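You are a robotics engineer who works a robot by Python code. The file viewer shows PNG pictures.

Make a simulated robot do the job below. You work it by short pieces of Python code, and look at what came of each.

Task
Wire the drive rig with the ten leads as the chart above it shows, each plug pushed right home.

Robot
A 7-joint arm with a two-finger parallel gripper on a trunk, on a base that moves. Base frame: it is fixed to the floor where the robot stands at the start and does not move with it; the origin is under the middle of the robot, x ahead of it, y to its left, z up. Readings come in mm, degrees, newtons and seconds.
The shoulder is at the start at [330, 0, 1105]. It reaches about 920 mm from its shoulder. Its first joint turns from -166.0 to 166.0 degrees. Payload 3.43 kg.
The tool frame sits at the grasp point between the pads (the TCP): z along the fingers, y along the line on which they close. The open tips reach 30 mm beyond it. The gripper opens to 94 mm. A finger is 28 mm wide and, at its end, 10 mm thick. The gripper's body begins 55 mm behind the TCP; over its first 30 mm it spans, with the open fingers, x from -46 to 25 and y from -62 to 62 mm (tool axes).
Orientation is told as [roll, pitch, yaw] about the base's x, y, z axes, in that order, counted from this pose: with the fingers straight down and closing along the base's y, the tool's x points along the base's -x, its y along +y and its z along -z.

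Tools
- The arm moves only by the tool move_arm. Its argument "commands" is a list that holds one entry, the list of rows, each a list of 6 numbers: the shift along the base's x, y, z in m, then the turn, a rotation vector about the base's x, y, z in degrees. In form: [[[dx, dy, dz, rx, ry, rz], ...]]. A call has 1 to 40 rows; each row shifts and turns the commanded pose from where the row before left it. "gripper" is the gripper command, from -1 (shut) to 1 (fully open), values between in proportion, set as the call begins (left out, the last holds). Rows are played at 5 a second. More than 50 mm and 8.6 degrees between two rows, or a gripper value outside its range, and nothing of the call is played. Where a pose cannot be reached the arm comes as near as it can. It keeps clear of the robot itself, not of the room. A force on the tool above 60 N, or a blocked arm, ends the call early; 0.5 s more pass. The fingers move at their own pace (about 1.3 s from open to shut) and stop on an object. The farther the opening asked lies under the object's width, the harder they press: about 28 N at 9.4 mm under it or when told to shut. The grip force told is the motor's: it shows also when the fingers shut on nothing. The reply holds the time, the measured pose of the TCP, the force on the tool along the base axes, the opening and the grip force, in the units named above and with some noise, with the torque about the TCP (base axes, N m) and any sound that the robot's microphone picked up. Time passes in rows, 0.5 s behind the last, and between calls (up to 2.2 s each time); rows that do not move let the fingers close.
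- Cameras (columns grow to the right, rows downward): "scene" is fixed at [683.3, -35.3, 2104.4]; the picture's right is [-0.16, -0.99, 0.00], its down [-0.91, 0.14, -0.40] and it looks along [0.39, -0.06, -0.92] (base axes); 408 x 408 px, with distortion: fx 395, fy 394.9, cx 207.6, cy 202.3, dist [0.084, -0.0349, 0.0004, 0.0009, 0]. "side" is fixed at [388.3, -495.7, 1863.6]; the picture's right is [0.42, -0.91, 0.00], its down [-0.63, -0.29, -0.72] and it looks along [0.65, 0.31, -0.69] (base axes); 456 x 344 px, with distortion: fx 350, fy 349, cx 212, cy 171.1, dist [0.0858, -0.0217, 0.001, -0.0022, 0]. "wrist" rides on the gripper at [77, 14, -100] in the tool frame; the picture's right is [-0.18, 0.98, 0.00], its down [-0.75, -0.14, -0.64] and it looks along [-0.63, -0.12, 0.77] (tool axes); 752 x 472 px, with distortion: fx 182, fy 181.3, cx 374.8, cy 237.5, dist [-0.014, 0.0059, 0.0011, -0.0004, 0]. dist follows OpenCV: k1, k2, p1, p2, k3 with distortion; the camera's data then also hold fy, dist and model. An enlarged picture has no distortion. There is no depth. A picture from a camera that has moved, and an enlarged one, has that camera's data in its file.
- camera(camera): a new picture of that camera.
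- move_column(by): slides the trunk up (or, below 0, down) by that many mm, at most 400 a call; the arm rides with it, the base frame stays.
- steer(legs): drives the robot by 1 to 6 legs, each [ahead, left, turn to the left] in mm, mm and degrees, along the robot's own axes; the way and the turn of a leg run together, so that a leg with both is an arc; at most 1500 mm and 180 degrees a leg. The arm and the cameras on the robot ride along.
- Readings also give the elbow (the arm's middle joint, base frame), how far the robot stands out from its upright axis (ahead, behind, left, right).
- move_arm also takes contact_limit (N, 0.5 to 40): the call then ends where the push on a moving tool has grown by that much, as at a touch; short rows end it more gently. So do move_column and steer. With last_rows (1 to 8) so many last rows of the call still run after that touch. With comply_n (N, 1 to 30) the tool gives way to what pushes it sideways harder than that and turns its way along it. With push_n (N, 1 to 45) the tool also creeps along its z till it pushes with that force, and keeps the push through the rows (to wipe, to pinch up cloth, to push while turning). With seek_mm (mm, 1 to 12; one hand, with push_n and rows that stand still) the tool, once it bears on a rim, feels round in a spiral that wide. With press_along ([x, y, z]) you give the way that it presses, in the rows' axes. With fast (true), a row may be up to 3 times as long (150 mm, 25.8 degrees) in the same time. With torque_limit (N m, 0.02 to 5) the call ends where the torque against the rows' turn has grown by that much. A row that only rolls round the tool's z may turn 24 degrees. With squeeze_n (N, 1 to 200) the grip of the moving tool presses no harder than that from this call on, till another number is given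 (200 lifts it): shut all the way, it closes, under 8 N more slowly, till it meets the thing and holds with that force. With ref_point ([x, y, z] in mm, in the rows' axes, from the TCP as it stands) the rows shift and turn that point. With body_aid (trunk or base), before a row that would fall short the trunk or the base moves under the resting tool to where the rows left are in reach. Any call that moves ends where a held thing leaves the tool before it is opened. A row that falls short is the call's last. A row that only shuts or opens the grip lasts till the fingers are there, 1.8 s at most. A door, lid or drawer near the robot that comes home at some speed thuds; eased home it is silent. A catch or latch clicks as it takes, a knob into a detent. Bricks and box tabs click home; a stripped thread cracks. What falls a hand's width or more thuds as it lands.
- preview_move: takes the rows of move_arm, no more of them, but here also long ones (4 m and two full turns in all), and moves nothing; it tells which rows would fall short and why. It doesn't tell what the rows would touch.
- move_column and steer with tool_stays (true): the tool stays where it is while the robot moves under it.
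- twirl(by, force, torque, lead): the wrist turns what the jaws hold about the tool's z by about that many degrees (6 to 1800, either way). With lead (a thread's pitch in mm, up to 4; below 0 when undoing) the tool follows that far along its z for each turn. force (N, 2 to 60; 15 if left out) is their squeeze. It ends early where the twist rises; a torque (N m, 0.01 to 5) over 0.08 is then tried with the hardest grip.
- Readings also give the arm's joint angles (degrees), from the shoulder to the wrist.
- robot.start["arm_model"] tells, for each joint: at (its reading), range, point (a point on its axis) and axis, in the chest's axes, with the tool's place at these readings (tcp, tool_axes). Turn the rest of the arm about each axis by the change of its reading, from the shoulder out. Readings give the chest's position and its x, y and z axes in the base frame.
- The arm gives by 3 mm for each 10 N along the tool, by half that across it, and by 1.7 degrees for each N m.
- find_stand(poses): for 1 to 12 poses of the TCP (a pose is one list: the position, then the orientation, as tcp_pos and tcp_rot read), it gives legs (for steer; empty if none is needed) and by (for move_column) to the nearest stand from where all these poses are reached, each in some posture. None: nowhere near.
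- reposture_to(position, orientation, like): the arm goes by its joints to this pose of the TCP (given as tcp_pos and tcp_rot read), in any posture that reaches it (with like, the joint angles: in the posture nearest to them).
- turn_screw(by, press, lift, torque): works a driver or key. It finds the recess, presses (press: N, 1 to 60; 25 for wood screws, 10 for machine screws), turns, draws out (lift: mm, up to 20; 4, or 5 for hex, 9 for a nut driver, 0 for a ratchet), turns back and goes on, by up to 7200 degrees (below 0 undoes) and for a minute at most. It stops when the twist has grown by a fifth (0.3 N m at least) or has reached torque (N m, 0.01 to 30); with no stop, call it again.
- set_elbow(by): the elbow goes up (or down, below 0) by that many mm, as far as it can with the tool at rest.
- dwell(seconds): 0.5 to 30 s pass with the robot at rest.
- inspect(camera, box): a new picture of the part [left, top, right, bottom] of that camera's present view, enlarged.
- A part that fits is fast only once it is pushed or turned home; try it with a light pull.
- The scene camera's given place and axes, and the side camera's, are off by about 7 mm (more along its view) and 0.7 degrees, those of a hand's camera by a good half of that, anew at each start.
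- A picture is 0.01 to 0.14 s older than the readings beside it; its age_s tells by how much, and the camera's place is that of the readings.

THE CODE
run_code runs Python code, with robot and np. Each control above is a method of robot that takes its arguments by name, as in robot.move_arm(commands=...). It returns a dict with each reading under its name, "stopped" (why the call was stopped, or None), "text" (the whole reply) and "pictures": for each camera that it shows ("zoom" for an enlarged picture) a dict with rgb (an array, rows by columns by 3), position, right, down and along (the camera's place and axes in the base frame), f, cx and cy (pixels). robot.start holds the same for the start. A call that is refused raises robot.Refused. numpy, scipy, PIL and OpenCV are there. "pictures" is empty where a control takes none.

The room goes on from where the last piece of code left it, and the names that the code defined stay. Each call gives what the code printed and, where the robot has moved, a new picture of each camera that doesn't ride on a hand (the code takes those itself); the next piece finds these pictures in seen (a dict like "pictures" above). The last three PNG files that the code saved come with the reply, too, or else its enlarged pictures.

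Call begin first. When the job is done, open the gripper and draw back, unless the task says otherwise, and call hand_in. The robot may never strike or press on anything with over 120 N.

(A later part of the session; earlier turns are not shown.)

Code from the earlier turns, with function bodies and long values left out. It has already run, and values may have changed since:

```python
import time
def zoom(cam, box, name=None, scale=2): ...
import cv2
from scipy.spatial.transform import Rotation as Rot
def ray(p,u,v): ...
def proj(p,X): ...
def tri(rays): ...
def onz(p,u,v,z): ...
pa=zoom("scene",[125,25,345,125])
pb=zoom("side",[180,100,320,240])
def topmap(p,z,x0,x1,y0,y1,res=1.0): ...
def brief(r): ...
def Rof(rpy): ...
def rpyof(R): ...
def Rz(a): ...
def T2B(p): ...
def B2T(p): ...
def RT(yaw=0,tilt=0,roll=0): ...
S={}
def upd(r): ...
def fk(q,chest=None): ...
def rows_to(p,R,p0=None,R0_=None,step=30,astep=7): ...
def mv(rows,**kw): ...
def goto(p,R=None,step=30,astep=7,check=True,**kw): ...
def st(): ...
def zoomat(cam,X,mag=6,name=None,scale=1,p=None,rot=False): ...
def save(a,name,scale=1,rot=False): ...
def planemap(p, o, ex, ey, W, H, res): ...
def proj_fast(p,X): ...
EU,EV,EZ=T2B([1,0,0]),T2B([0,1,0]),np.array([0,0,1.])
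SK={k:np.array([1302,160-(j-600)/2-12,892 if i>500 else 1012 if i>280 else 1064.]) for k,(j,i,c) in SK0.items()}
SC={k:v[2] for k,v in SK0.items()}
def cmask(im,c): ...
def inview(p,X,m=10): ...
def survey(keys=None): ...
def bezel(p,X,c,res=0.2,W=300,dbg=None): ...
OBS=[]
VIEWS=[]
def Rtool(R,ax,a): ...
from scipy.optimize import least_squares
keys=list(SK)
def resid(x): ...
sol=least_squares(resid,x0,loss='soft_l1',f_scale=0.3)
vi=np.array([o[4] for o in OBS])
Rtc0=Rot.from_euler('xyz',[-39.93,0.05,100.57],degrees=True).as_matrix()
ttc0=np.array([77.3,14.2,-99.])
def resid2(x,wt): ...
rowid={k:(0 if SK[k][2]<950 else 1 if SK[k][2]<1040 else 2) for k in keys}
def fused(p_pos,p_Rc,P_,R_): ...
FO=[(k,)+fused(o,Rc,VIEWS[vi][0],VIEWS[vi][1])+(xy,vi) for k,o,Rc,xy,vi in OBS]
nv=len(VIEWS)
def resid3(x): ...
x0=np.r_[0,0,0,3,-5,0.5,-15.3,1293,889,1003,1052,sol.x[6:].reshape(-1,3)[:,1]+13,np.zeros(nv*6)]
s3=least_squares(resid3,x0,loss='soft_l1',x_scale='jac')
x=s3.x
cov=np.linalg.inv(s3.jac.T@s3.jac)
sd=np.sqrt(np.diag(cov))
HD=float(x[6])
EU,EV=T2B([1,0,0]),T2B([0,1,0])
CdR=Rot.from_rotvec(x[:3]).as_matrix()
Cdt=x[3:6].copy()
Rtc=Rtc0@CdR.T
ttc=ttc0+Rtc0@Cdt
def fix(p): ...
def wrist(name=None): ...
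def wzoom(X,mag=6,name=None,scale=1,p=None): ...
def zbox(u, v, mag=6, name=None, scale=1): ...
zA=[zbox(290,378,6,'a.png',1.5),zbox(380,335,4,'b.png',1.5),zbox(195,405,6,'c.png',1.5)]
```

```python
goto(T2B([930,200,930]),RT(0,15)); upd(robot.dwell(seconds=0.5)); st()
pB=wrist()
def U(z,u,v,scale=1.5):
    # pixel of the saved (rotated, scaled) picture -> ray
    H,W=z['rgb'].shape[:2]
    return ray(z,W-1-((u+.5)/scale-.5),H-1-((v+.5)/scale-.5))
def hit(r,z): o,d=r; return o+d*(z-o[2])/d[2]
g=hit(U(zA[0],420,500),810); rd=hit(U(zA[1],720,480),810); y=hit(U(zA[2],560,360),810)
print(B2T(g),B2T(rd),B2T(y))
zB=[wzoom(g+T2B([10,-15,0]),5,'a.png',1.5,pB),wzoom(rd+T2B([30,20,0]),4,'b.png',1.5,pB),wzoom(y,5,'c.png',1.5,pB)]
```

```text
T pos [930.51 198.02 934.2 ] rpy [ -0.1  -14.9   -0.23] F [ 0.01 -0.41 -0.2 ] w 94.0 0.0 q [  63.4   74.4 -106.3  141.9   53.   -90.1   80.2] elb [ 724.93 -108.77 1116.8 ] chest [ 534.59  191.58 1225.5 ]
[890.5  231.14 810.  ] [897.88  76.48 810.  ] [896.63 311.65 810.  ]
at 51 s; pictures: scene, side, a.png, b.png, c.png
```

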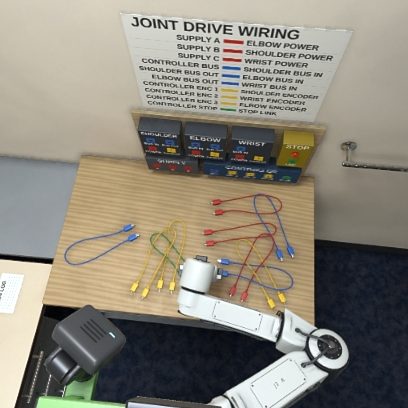

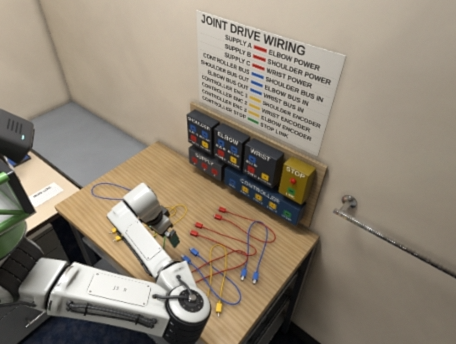

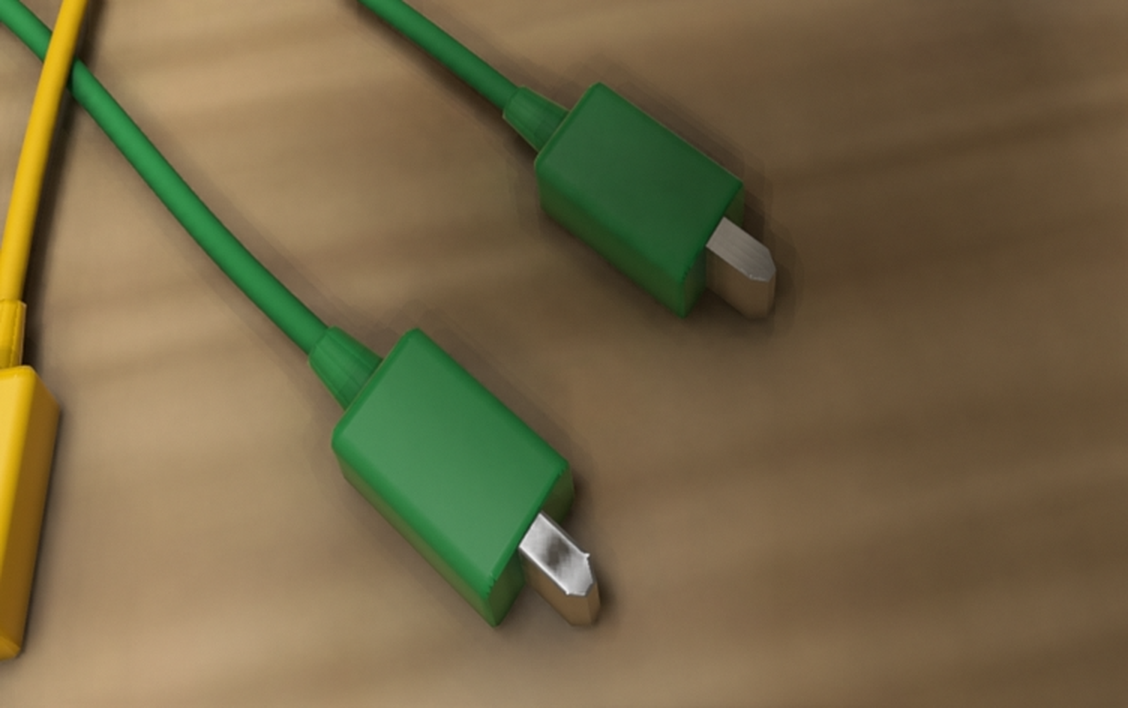

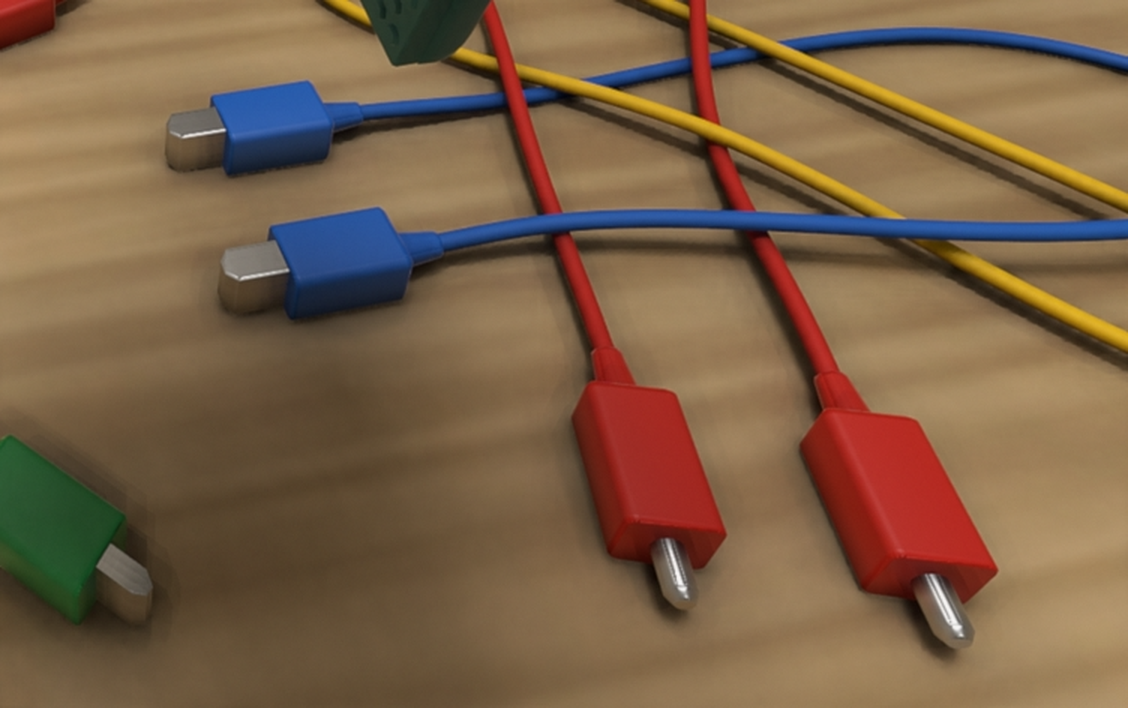

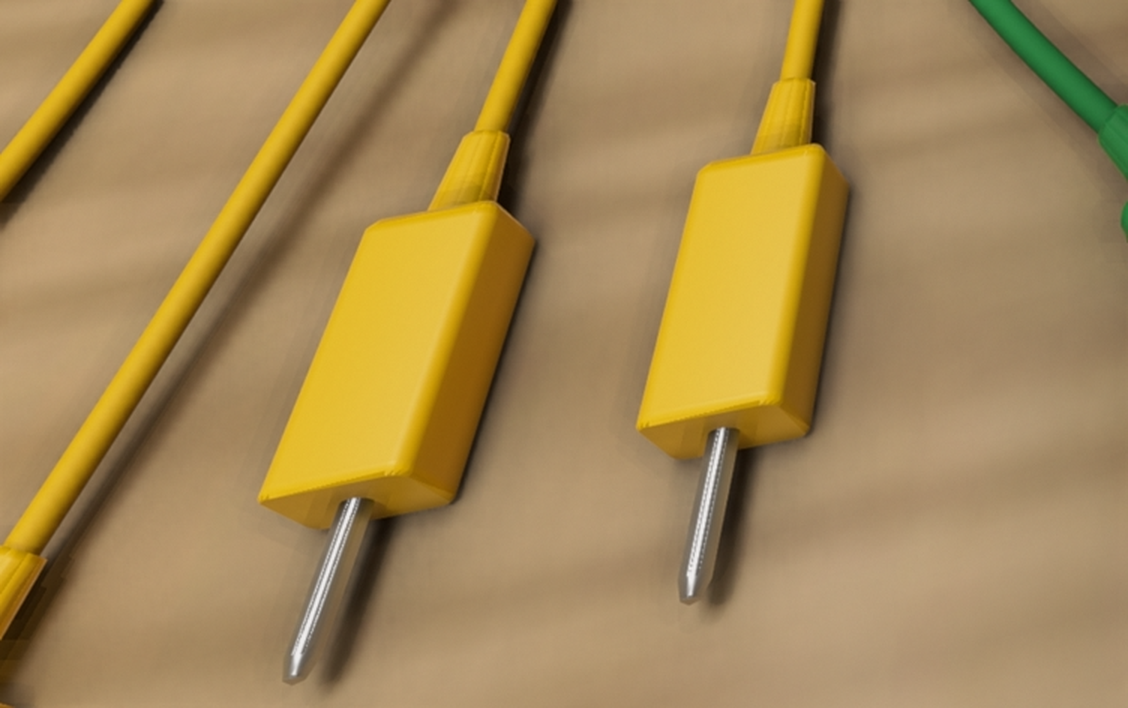

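```python
def tt(za,a,zb,b):
    X,e=tri([U(za,*a),U(zb,*b)]); return B2T(X),e[0]
def quad(za,A,zb,B,name):
    P=[tt(za,a,zb,b) for a,b in zip(A,B)]
    print(name)
    for x,e in P: print('  ',x,e)
    X=np.array([x for x,e in P])
    print('  sides',[round(np.linalg.norm(X[i]-X[(i+1)%4]),1) for i in range(4)]); return X
G=quad(zA[0],[(288,485),(382,360),(521,517),(424,645),(510,642)],zB[0],[(331,442),(415,327),(571,465),(487,592),(578,595)],'green')
Y=quad(zA[2],[(327,247),(468,222),(387,502),(251,524),(551,186),(493,445),(330,646)],zB[2],[(366,225),(497,203),(403,472),(258,500),(536,242),(455,503),(292,684)],'yellow')
Rd=quad(zA[1],[(787,418),(863,431),(857,582),(783,574),(810,624),(767,550)],zB[1],[(826,408),(917,419),(997,569),(897,560),(962,645),(866,593)],'red')
Bl=quad(zA[1],[(370,187),(484,169),(491,241),(376,263),(314,233)],zB[1],[(271,226),(381,207),(412,258),(291,280),(222,263)],'blue')
# socket holes
for k in ['stop','sh_out','B','e1']:
    pass
```

```text
green
   [895.68 245.75 812.88] 0.03
   [906.2  234.9  813.21] 0.32
   [887.28 217.38 813.74] 0.08
   [877.41 228.48 813.69] 0.19
   [875.42 218.63 812.97] 0.03
  sides [np.float64(15.1), np.float64(25.8), np.float64(14.9), np.float64(25.2)]
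yellow
   [913.73 337.98 814.02] 0.16
   [913.09 322.72 813.6 ] 0.11
   [887.91 324.11 814.4 ] 0.25
   [888.7  339.22 813.66] 0.0
   [913.19 323.44 800.63] 0.14
   [887.9  324.31 800.85] 0.05
   [874.41 332.66 807.45] 0.14
  sides [np.float64(15.3), np.float64(25.2), np.float64(15.2), np.float64(25.1)]
red
   [906.17  60.2  813.95] 0.52
   [901.18  45.15 812.95] 0.07
   [877.25  54.42 813.76] 0.1
   [881.42  68.76 814.21] 0.17
   [870.75  64.26 807.43] 0.08
   [882.12  68.08 800.69] 0.3
  sides [np.float64(15.9), np.float64(25.7), np.float64(14.9), np.float64(26.2)]
blue
   [966.15 140.95 813.14] 0.01
   [965.6  115.48 812.96] 0.23
   [950.72 116.29 814.87] 0.28
   [951.17 141.93 814.33] 0.86
   [959.16 154.27 813.31] 0.36
  sides [np.float64(25.5), np.float64(15.0), np.float64(25.6), np.float64(15.1)]
at 51 s; pictures: none, as the robot has not moved
```

```python
def grip(w,n=1,**kw):
    g=float(np.clip(w/47-1,-1,1))
    return upd(robot.move_arm(commands=[[[0,0,0,0,0,0]]*n],gripper=g,**kw))
goto(T2B([1180,60,1000]),RT(0,45)); upd(robot.dwell(seconds=0.5)); st()
p=wrist()
ims=[]
for k in ['stop','link','bus','e2','C','wr_pw']:
    z=wzoom(T2B(SK[k]),6,p=p); ims.append(planemap(z,T2B(SK[k]),-EV,-EZ,350,350,0.1))
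save(np.vstack([np.hstack(ims[:3]),np.hstack(ims[3:])]),'a.png')
def toolcam(z):
    q=dict(z); q['position']=ttc.copy(); q['right'],q['down'],q['along']=Rtc.T; return q
grip(94); upd(robot.dwell(seconds=0.5)); print(S['r']['grip_width'])
zf1=toolcam(zbox(751-450,471-225,5,'b.png',1.5))
grip(30); upd(robot.dwell(seconds=0.5)); print(S['r']['grip_width'])
zf2=toolcam(zbox(751-380,471-225,5,'c.png',1.5))
```

```text
T pos [1177.16   57.57  993.7 ] rpy [  0.2  -45.     0.17] F [-0.21 -0.37  0.4 ] w 94.0 0.0 q [ 62.4  75.6 -97.  104.9  38.7 -56.9  55.4] elb [ 732.72 -107.7  1128.3 ] chest [ 534.69  191.61 1225.  ]
94.0
30.6
at 57 s; pictures: scene, side, a.png, b.png, c.png
```

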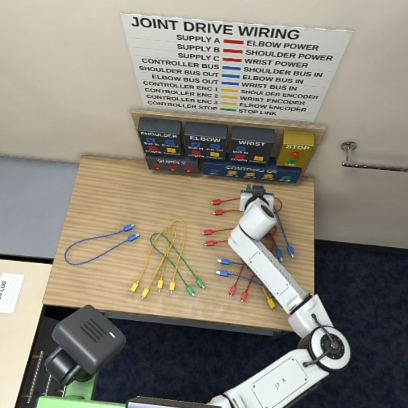

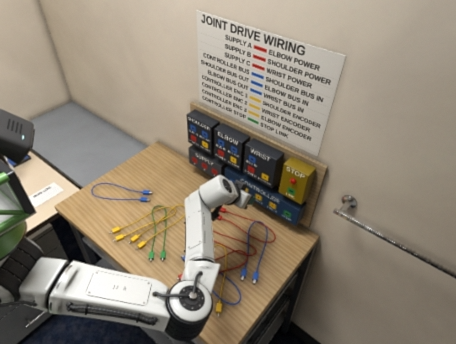

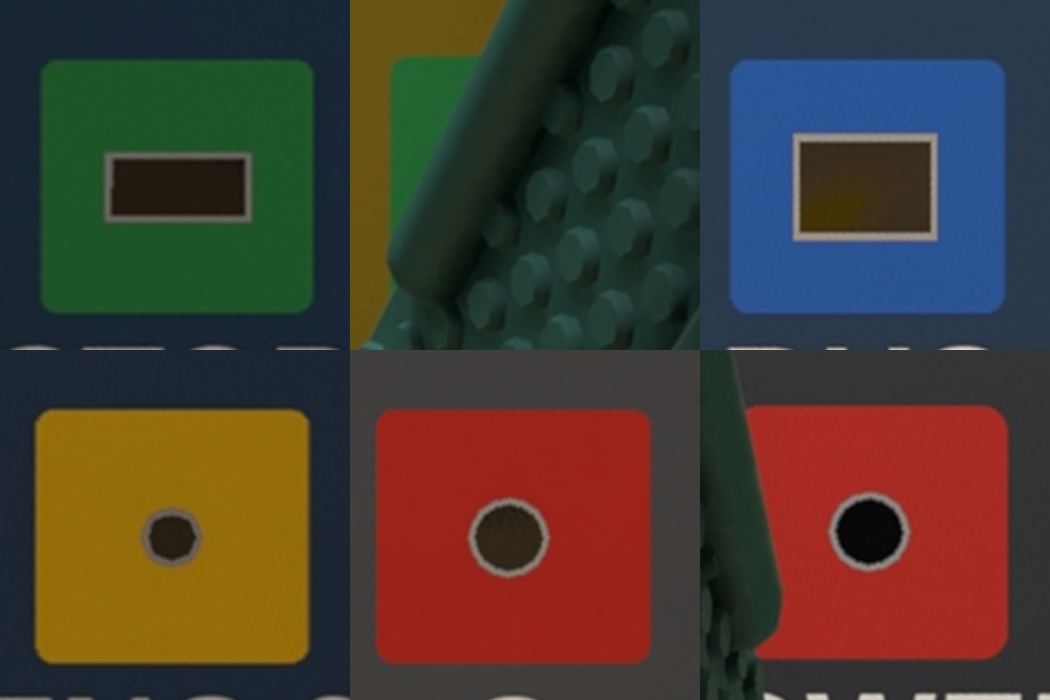

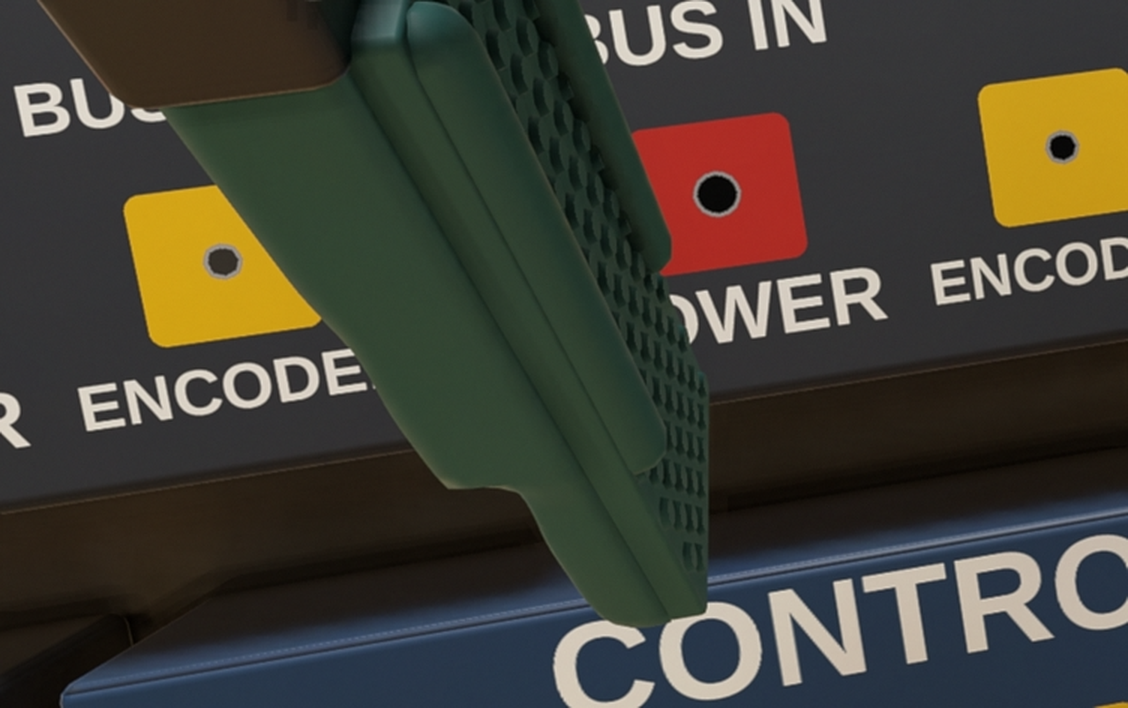

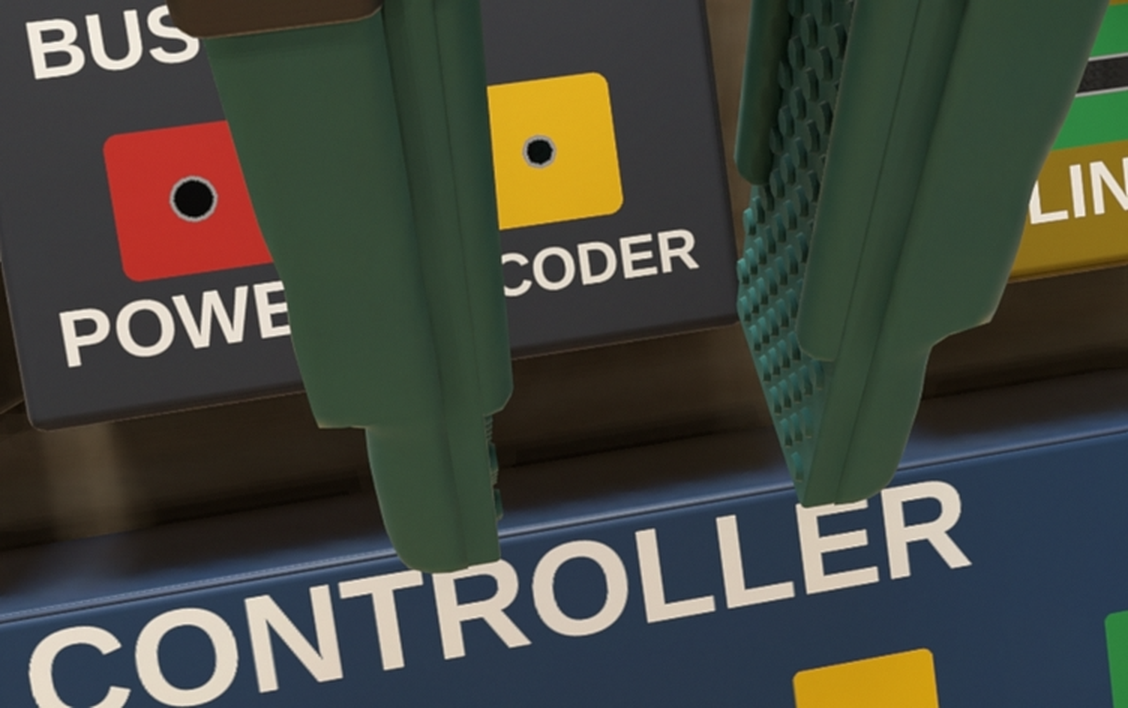

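```python
def hity(r,y): o,d=r; return o+d*(y-o[1])/d[1]
# same corner seen at two openings
o1,d1=U(zf1,707,611);o2,d2=U(zf2,499,558);o3,d3=U(zf2,804,503)
print(tri([(o1-np.array([0,47,0]),d1),(o2-np.array([0,15.3,0]),d2)]))
print(tri([(o2-np.array([0,15.3,0]),d2),(o3+np.array([0,15.3,0]),d3)]))
for a in [(707,611),(707,375),(665,465),(670,265),(640,473)]: print(a,hity(U(zf1,*a),47.5))
for a in [(804,503),(739,310),(803,355),(737,175)]: print(a,hity(U(zf2,*a),-15.8))
def hitx(r,x): o,d=r; return o+d*(x-o[0])/d[0]
for a in [(499,558),(804,503),(420,570),(370,430),(318,425),(210,40),(930,345),(990,320),(512,390),(800,345)]: print(a,hitx(U(zf2,*a),14))
st()
for i in range(2):
    mv([[0,0,0,0,0,0]]*3); st()
mv(rows_to(S['p']+T2B([0,0,10]),S['R'])); st(); upd(robot.dwell(seconds=1)); st()
mv(rows_to(S['p']+T2B([-100,0,0]),S['R'])); st(); upd(robot.dwell(seconds=1)); st();upd(robot.dwell(seconds=2)); st()
mv(rows_to(S['p']+T2B([0,-200,0]),S['R'])); st(); upd(robot.dwell(seconds=1)); st();upd(robot.dwell(seconds=2)); st()
save(np.zeros((8,8,3),np.uint8),'a.png')
```

```text
(array([14.06,  0.95, 29.3 ]), [0.04, 0.04])
(array([17.62,  1.06, 22.19]), [0.12, 0.12])
(707, 611) [15.09 47.5  27.43]
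(707, 375) [-13.   47.5  26.6]
(665, 465) [ 8.39 47.5  10.92]
(670, 265) [-15.52  47.5   10.45]
(640, 473) [13.87 47.5   3.32]
(804, 503) [ 14.51 -15.8   27.84]
(739, 310) [-12.06 -15.8   28.75]
(803, 355) [  7.38 -15.8   11.28]
(737, 175) [-18.13 -15.8   12.11]
(499, 558) [14.   16.25 29.34]
(804, 503) [ 14.   -16.06  28.8 ]
(420, 570) [14.   24.31 29.  ]
(370, 430) [14.   25.9   2.46]
(318, 425) [14.   30.04  0.48]
(210, 40) [ 14.    29.76 -42.07]
(930, 345) [ 14.   -24.89   3.09]
(990, 320) [ 14.   -30.09   0.61]
(512, 390) [14.   13.41 -0.19]
(800, 345) [ 14.   -12.23  -0.15]
T pos [1176.75   57.56  993.7 ] rpy [  0.1  -45.3    0.27] F [ 0.05 -0.19  0.4 ] w 30.6 0.0 q [ 62.5  75.4 -96.9 105.1  38.2 -56.8  55.4] elb [ 733.53 -106.86 1128.3 ] chest [ 534.69  191.61 1225.  ]
T pos [1176.75   57.56  993.7 ] rpy [  0.1  -45.3    0.27] F [ 0.57 -0.57  0.3 ] w 30.6 0.1 q [ 62.5  75.4 -96.9 105.1  38.2 -56.8  55.4] elb [ 733.53 -106.86 1128.3 ] chest [ 534.69  191.61 1225.  ]
T pos [1176.75   57.56  993.7 ] rpy [  0.1  -45.3    0.27] F [ 0.61  0.06 -0.5 ] w 30.6 0.1 q [ 62.5  75.4 -96.9 105.1  38.2 -56.8  55.4] elb [ 733.53 -106.86 1128.3 ] chest [ 534.69  191.61 1225.  ]
T pos [1178.72   58.31 1004.  ] rpy [  0.1  -45.3    0.27] F [ 0.13 -0.48  0.  ] w 30.6 0.0 q [ 62.4  76.2 -96.1 105.7  39.2 -57.6  55.3] elb [ 733.71 -109.81 1132.1 ] chest [ 534.59  191.58 1225.  ]
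T pos [1178.84   58.24 1003.9 ] rpy [  0.1  -45.3    0.27] F [ 0.28 -0.65  1.  ] w 30.6 0.1 q [ 62.4  76.2 -96.1 105.7  39.2 -57.6  55.3] elb [ 733.71 -109.81 1132.1 ] chest [ 534.69  191.61 1225.  ]
T pos [1078.7    60.72 1007.3 ] rpy [  0.1  -45.4    0.17] F [ 0.09 -0.7   0.3 ] w 30.6 0.1 q [  75.4   74.5 -100.1  125.5   33.7  -64.2   59.9] elb [ 659.68 -142.11 1117.5 ] chest [ 533.9   191.08 1225.2 ]
T pos [1079.22   60.34 1007.1 ] rpy [  0.2  -45.4    0.17] F [-0.61 -0.06 -0.1 ] w 30.6 0.1 q [  75.3   74.6 -100.1  125.4   33.8  -64.2   59.8] elb [ 659.68 -142.11 1117.5 ] chest [ 533.8   191.06 1225.2 ]
T pos [1079.2    60.44 1007.1 ] rpy [  0.2  -45.4    0.17] F [-0.35  0.53 -0.6 ] w 30.6 0.0 q [  75.3   74.6 -100.1  125.4   33.8  -64.2   59.8] elb [ 659.68 -142.11 1117.5 ] chest [ 533.8   191.06 1225.2 ]
T pos [1080.03 -139.41 1006.7 ] rpy [  0.1  -45.5    0.27] F [ 0.01 -0.41  0.9 ] w 30.6 0.2 q [ 86.8  82.3 -99.1 107.2  57.7 -42.5  32.1] elb [ 592.45 -173.09 1171.7 ] chest [ 534.7  191.2 1225.5]
T pos [1079.99 -138.9  1006.5 ] rpy [  0.1  -45.3    0.27] F [-0.04 -0.22  0.5 ] w 30.6 0.1 q [ 86.8  82.3 -99.1 107.3  57.4 -42.6  32.4] elb [ 592.45 -173.09 1171.7 ] chest [ 534.72  191.1  1225.5 ]
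T pos [1079.99 -138.9  1006.5 ] rpy [  0.1  -45.3    0.27] F [-0.48  1.01  0.3 ] w 30.6 0.1 q [ 86.8  82.3 -99.1 107.3  57.4 -42.6  32.4] elb [ 592.45 -173.09 1171.7 ] chest [ 534.72  191.1  1225.5 ]
at 69 s; pictures: scene, side, a.png
```

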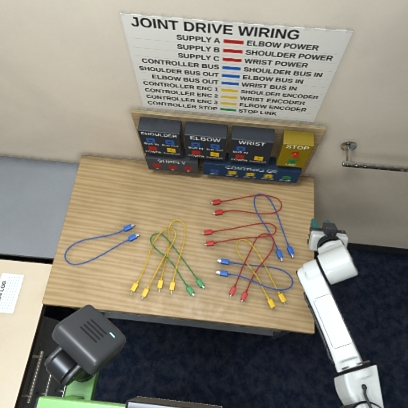

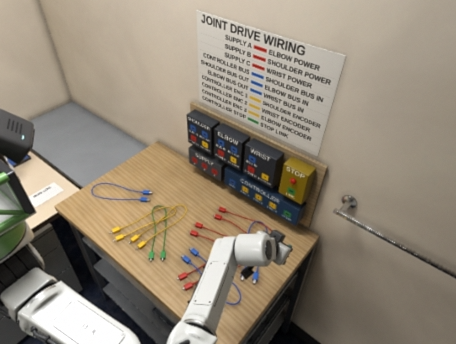

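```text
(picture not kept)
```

```python
goto(T2B([1000,-260,1050]),RT(0,30)); st()
def fzoom_raw(cam,X,mag=6):
    return zoomat(cam,X,mag)
def bez_any(z,X,c):
    im=planemap(z,X,-EV,-EZ,400,400,0.25)
    m=cmask(cv2.GaussianBlur(im,(0,0),1.0),c).astype(np.uint8)
    cs,_=cv2.findContours(m,cv2.RETR_EXTERNAL,cv2.CHAIN_APPROX_NONE); best=None
    for cn in cs:
        x,y,w,h=cv2.boundingRect(cn)
        if not(23<w*.25<33 and 21<h*.25<33) or x<2 or y<2 or x+w>398 or y+h>398: continue
        M=cv2.moments(cn);q=np.array([M['m10']/M['m00'],M['m01']/M['m00']])-199.5
        if best is None or np.linalg.norm(q)<np.linalg.norm(best): best=q
    return None if best is None else X-EV*best[0]*.25-EZ*best[1]*.25
FC={}
for cam,off in [('scene',None),('side',np.array([0,0,0]))]:
    base=robot.start['pictures'][cam]
    # rough offset from socket A seen in earlier zooms
    r0=ray(pa,117/2,629/2) if cam=='scene' else ray(pb,181/2,297/2)
    o,d=r0; XA=o+d*((SK['A'][0]-o@EU)/(d@EU)); off=XA-T2B(SK['A']); print(cam,B2T(off))
    X3=[];D=[]
    for k in keys:
        X=T2B(SK[k])+off
        z=zoomat(cam,X,6); b=bez_any(z,X,SC[k])
        if b is not None: X3.append(T2B(SK[k])); D.append(b-base['position'])
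    FC[cam]=dict(X=X3,D=D); print(len(X3))
z=zoomat('scene',T2B([900,270,800]),4,'a.png',2.5); zs1=z
z=zoomat('side',T2B([900,270,790]),4,'b.png',2.5); zs2=z
```

```text
T pos [ 999.61 -260.48 1049.9 ] rpy [ -0.2  -29.9    0.07] F [ 0.26  0.18 -1.1 ] w 30.6 0.0 q [ 91.4  96.  -95.1  95.4  93.2 -54.3   4.4] elb [ 563.91 -177.51 1252.  ] chest [ 534.24  192.11 1217.3 ]
scene [  0.   -10.85  40.68]
20
side [  0.    -6.78 -11.01]
20
at 70 s; pictures: scene, side, a.png, b.png
```

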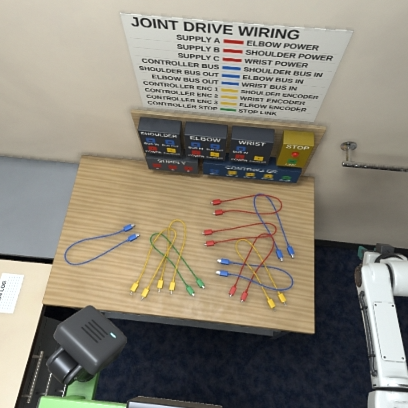

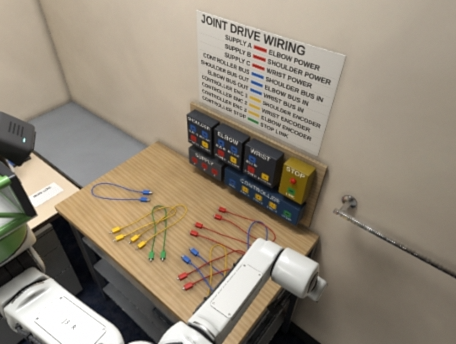

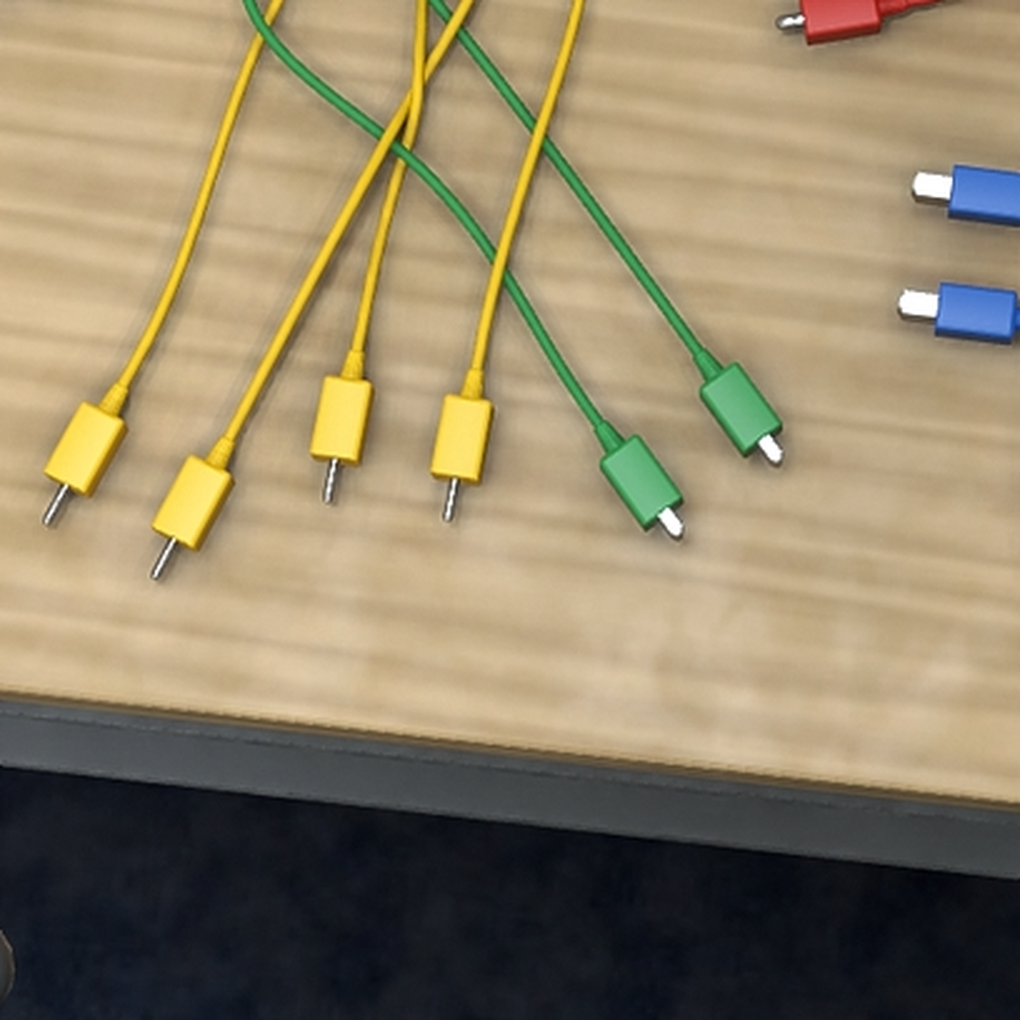

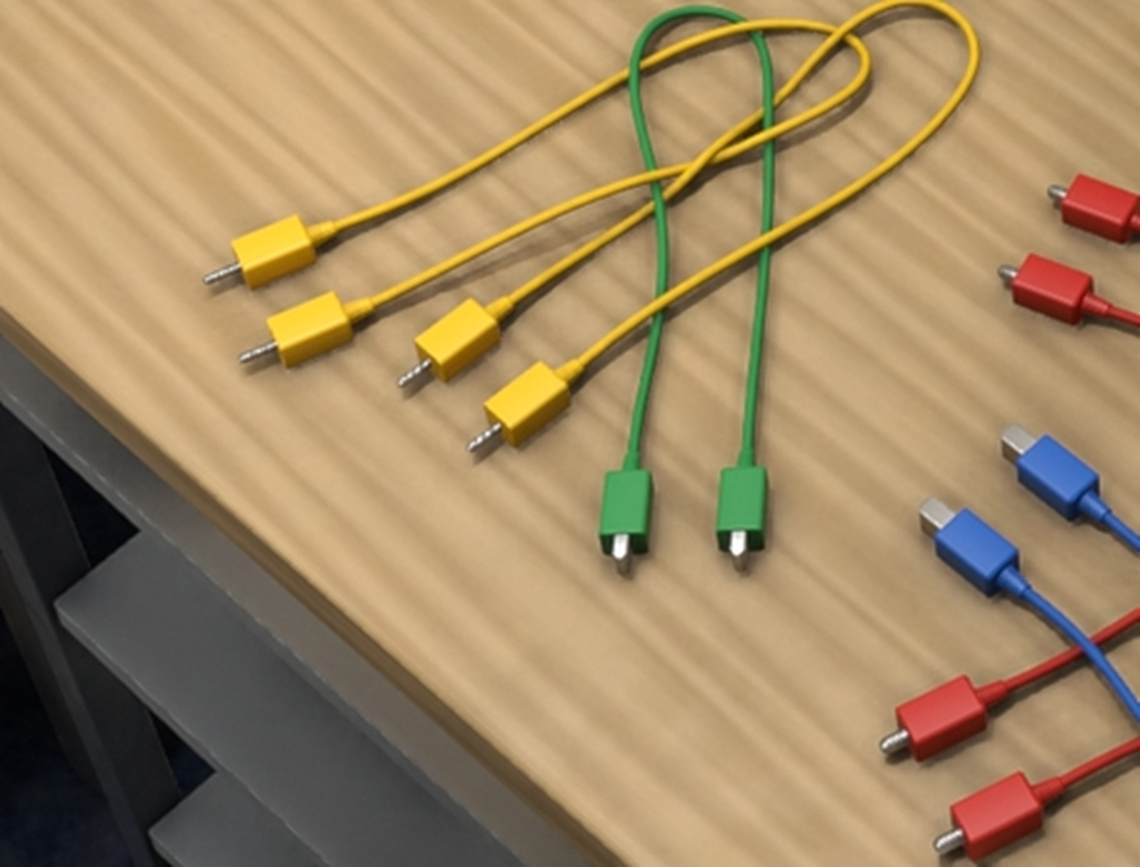

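```python
def Uf(z,u,v,s): return ray(z,(u+.5)/s-.5,(v+.5)/s-.5)
ex={'scene':(zs1,[((891.6,231.6,813.7),(641,481)),((900.8,331,813.9),(342,420)),((958.4,128.6,813.8),(977,310))]),
    'side':(zs2,[((891.6,231.6,813.7),(626,503)),((900.8,331,813.9),(453,331)),((891.5,57.1,813.7),(993,808)),((958.4,128.6,813.8),(977,546))])}
FX={}
for cam in ex:
    X=list(FC[cam]['X']);D=[d/np.linalg.norm(d) for d in FC[cam]['D']]
    for P,uv in ex[cam][1]:
        for _ in range(2): X.append(T2B(P)); D.append(Uf(ex[cam][0],*uv,2.5)[1])
    X=np.array(X);D=np.array(D);o=np.array(robot.start['pictures'][cam]['position'])
    def f(x):
        d=Rot.from_rotvec(x[:3]).apply(D);v=X-o-x[3:]
        return np.r_[np.cross(d,v).ravel()/0.3,x[3:]/10]
    s=least_squares(f,np.zeros(6),x_scale=[.01]*3+[10]*3); print(cam,np.degrees(s.x[:3]),s.x[3:],np.sqrt(np.mean(s.fun[:-3]**2))*.3)
    FX[cam]=(Rot.from_rotvec(s.x[:3]).as_matrix(),s.x[3:])
def ffix(cam,p):
    q=dict(p);R,t=FX[cam];q['position']=np.array(p['position'])+t
    for a in ['right','down','along']: q[a]=R@np.array(p[a])
    return q
FB={c:ffix(c,robot.start['pictures'][c]) for c in FX}
def fz(cam,XT,mag=5,name=None,scale=2):
    z=ffix(cam,zoomat(cam,T2B(XT),mag,p=FB[cam]))
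    if name: save(z['rgb'],name,scale)
    return z
def tmap(u0=790,u1=1310,v0=-200,v1=720,z=807,res=0.7,name='a.png',cam='scene',mag=4,grid=True):
    W=int((v1-v0)/res);H=int((u1-u0)/res)
    j,i=np.meshgrid(v1-np.arange(W)*res,u1-np.arange(H)*res)
    X=np.c_[i.ravel(),j.ravel(),np.full(i.size,z)]@Rz(HD).T
    out=np.zeros((H*W,3),np.uint8);done=np.zeros(H*W,bool)
    b=FB[cam];Hh,Ww=b['rgb'].shape[:2];uv=proj_fast(b,X);lo=np.maximum(uv.min(0)-2,0);hi=np.minimum(uv.max(0)+2,[Ww,Hh]);w,h=Ww/mag,Hh/mag
    for l in np.linspace(lo[0],max(lo[0],hi[0]-w),max(1,int(np.ceil((hi[0]-lo[0]-w)/(w*.92)))+1)):
        for t in np.linspace(lo[1],max(lo[1],hi[1]-h),max(1,int(np.ceil((hi[1]-lo[1]-h)/(h*.92)))+1)):
            l=min(l,Ww-w);t=min(t,Hh-h)
            zz=ffix(cam,robot.inspect(camera=cam,box=[float(l),float(t),float(l+w),float(t+h)])['pictures']['zoom'])
            q=proj_fast(zz,X).astype(np.float32);ok=(q[:,0]>1)&(q[:,0]<Ww-2)&(q[:,1]>1)&(q[:,1]<Hh-2)&~done
            im=cv2.remap(zz['rgb'],q[:,0].reshape(H,W),q[:,1].reshape(H,W),cv2.INTER_CUBIC).reshape(-1,3)
            out[ok]=im[ok];done|=ok
    im=out.reshape(H,W,3).copy()
    S['map']=(im.copy(),u1,v1,res)
    if grid:
        for v in range(-400,900,100):
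            jj=int((v1-v)/res)
            if 0<=jj<W: cv2.putText(im,str(v),(jj+2,H-4),0,0.45,(255,255,255),1)
            for u in range(700,1400,100):
                ii=int((u1-u)/res); cv2.drawMarker(im,(jj,ii),(255,255,255),cv2.MARKER_CROSS,9,1)
        for u in range(700,1400,100): cv2.putText(im,str(u),(2,int((u1-u)/res)-3),0,0.45,(255,255,255),1)
    if name: save(im,name)
    return im
t0=time.time(); tmap(); print(time.time()-t0)
```

```text
scene [ 0.07  0.67 -0.07] [-4.93  8.07  3.62] 0.1847350126443108
side [ 0.35 -0.55  0.26] [ 0.01 -0.47 -6.76] 0.25946852398050535
7.390610218048096
at 70 s; pictures: a.png
```

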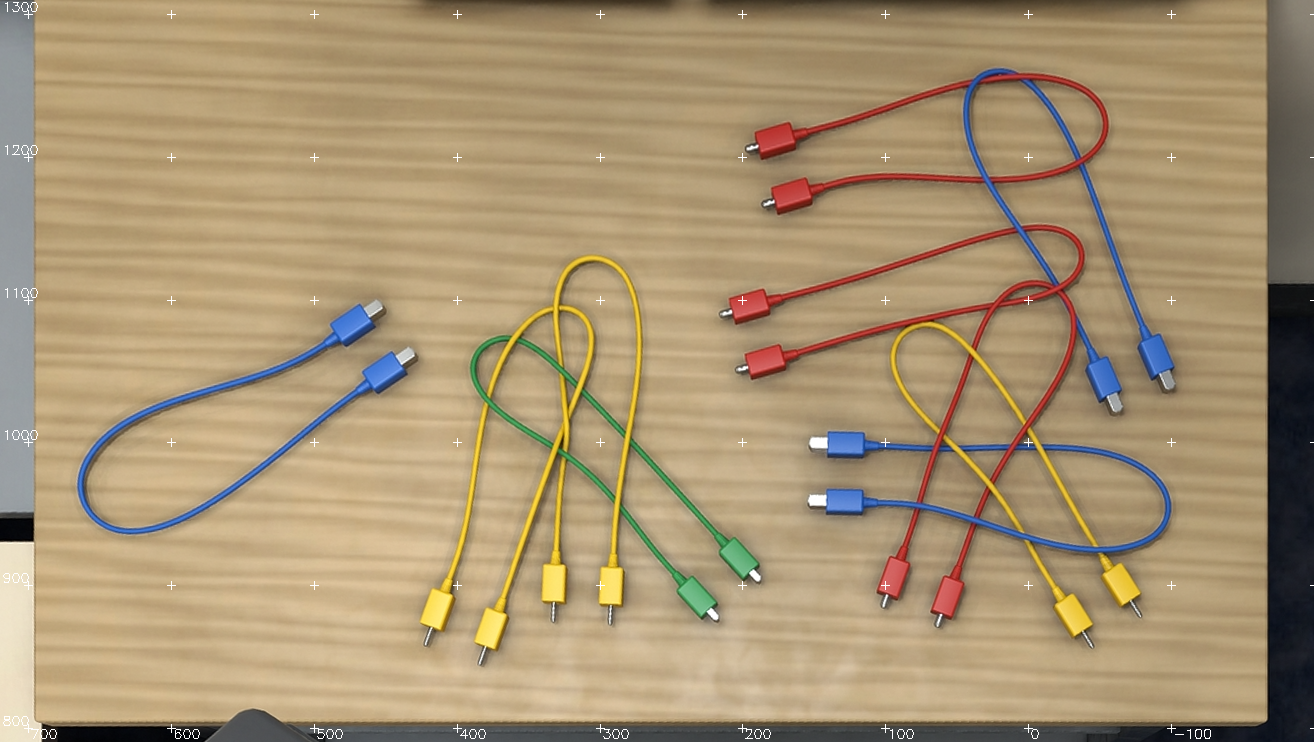

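```python
from scipy import ndimage as ndi
TIP={'r':9.5,'y':14.,'g':9.,'b':12.5}
DIM=np.array([26.,16.,14.]); RAD=1.0
def pmask(im,c):
    h=cv2.cvtColor(cv2.GaussianBlur(np.ascontiguousarray(im),(0,0),0.8),cv2.COLOR_RGB2HSV).astype(int);H,Sa,V=h[...,0],h[...,1],h[...,2]
    if c=='r': return ((H<7)|(H>170))&(Sa>95)&(V>35)
    if c=='y': return (H>14)&(H<33)&(Sa>165)&(V>60)
    if c=='b': return (H>100)&(H<120)&(Sa>90)&(V>35)
    if c=='g': return (H>45)&(H<80)&(Sa>60)&(V>25)
def sdf(m):
    m=m.astype(np.uint8)
    a=cv2.distanceTransform(1-m,cv2.DIST_L2,5);b=cv2.distanceTransform(m,cv2.DIST_L2,5)
    return cv2.GaussianBlur(np.where(m>0,-(b-.5),a-.5).astype(np.float32),(0,0),1.0)
SG=np.array([[a,b,c] for a in(-1,1) for b in(-1,1) for c in(-1,1)],float)
def segd(P,a,b):
    t=np.clip(((P-a)@(b-a))/max((b-a)@(b-a),1e-9),0,1); return np.linalg.norm(P-a-t[:,None]*(b-a),axis=1)
def silh(z,c,R,col,dim=None,rad=None,n=14):
    dim=DIM if dim is None else dim; rad=RAD if rad is None else rad
    uv=proj_fast(z,c+(SG*(dim/2-rad))@R.T); hi=cv2.convexHull(uv.astype(np.float32),returnPoints=False).ravel()
    t=np.linspace(.12,.88,n)[:,None]
    L=np.vstack([SG[hi[i]]*(1-t)+SG[hi[(i+1)%len(hi)]]*t for i in range(len(hi))])
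    P=proj_fast(z,c+(L*(dim/2-rad))@R.T); s=z['f']/((c-z['position'])@z['along'])*max(1,np.linalg.norm(c-z['position'])/((c-z['position'])@z['along']))
    A=proj_fast(z,c+np.array([[-13,0,0],[-30,0,0],[13,0,0],[13+TIP[col],0,0]])@R.T)
    ok=(segd(P,A[0],A[1])>5.2*s)
    if (z['position']-c)@R[:,0]>10: ok&=segd(P,A[2],A[3])>(4 if col in'ry' else 7.5)*s
    H,W=z['rgb'].shape[:2]; ok&=(P[:,0]>3)&(P[:,0]<W-4)&(P[:,1]>3)&(P[:,1]<H-4)
    return L[ok]
def silres(z,D,L,c,R,dim,rad):
    X=c+(L*(dim/2-rad))@R.T; P=proj_fast(z,X); d=(X-z['position'])@z['along']; s=z['f']/d
    return ndi.map_coordinates(D,[P[:,1],P[:,0]],order=1,mode='nearest')/s-rad
def drawbox(z,c,R,col,im=None,color=(255,255,255)):
    im=z['rgb'].copy() if im is None else im
    uv=proj_fast(z,c+(SG*DIM/2)@R.T)
    for i in range(8):
        for j in range(i):
            if np.abs(SG[i]-SG[j]).sum()==2: cv2.line(im,tuple((uv[i]*16).astype(int)),tuple((uv[j]*16).astype(int)),color,1,cv2.LINE_AA,4)
    a=proj_fast(z,c+np.array([[-23,0,0],[13+TIP[col],0,0]])@R.T)
    for q in a: cv2.drawMarker(im,tuple(np.round(q).astype(int)),(255,0,255),cv2.MARKER_CROSS,9,1)
    return im
def PR(yaw,pitch=0,roll=0): return Rot.from_euler('xyz',[roll,-pitch,yaw+HD],degrees=True).as_matrix()
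ims=[]
for zs,col,p0,y0 in [((zA[0],zB[0]),'g',(891.6,231.6),-137),((zA[2],zB[2]),'y',(900.8,331),177),((zA[1],zB[1]),'r',(891.5,57.1),160),((zA[1],zB[1]),'b',(958.4,128.6),88)]:
    Ds=[sdf(pmask(z['rgb'],col)) for z in zs]
    x=np.array([*p0,807,y0,26,16,14.])
    for it in range(2):
        Ls=[silh(z,T2B(x[:3]),PR(x[3]),col) for z in zs]
        s=least_squares(lambda x:np.concatenate([silres(z,D,L,T2B(x[:3]),PR(x[3]),x[4:7],1.0) for z,D,L in zip(zs,Ds,Ls)]),x,loss='cauchy',f_scale=0.2,diff_step=None,x_scale=1.0)
        x=s.x
    print(col,x,np.median(np.abs(s.fun)))
    ims.append(drawbox(zs[1],T2B(x[:3]),PR(x[3]),col)[::-1,::-1])
save(np.vstack([np.hstack(ims[:2]),np.hstack(ims[2:])]),'a.png')
```

```text
g [ 891.66  231.39  808.26 -137.15   28.2    18.43   14.38] 0.0758084670164958
y [901.22 330.79 807.97 177.28  29.22  18.53  15.27] 0.06937110694617221
r [891.62  57.13 807.49 160.23  28.99  18.09  16.13] 0.10898010312924439
b [958.45 129.35 807.81  88.53  27.81  19.34  13.06] 0.10263183175406887
at 70 s; pictures: a.png
```

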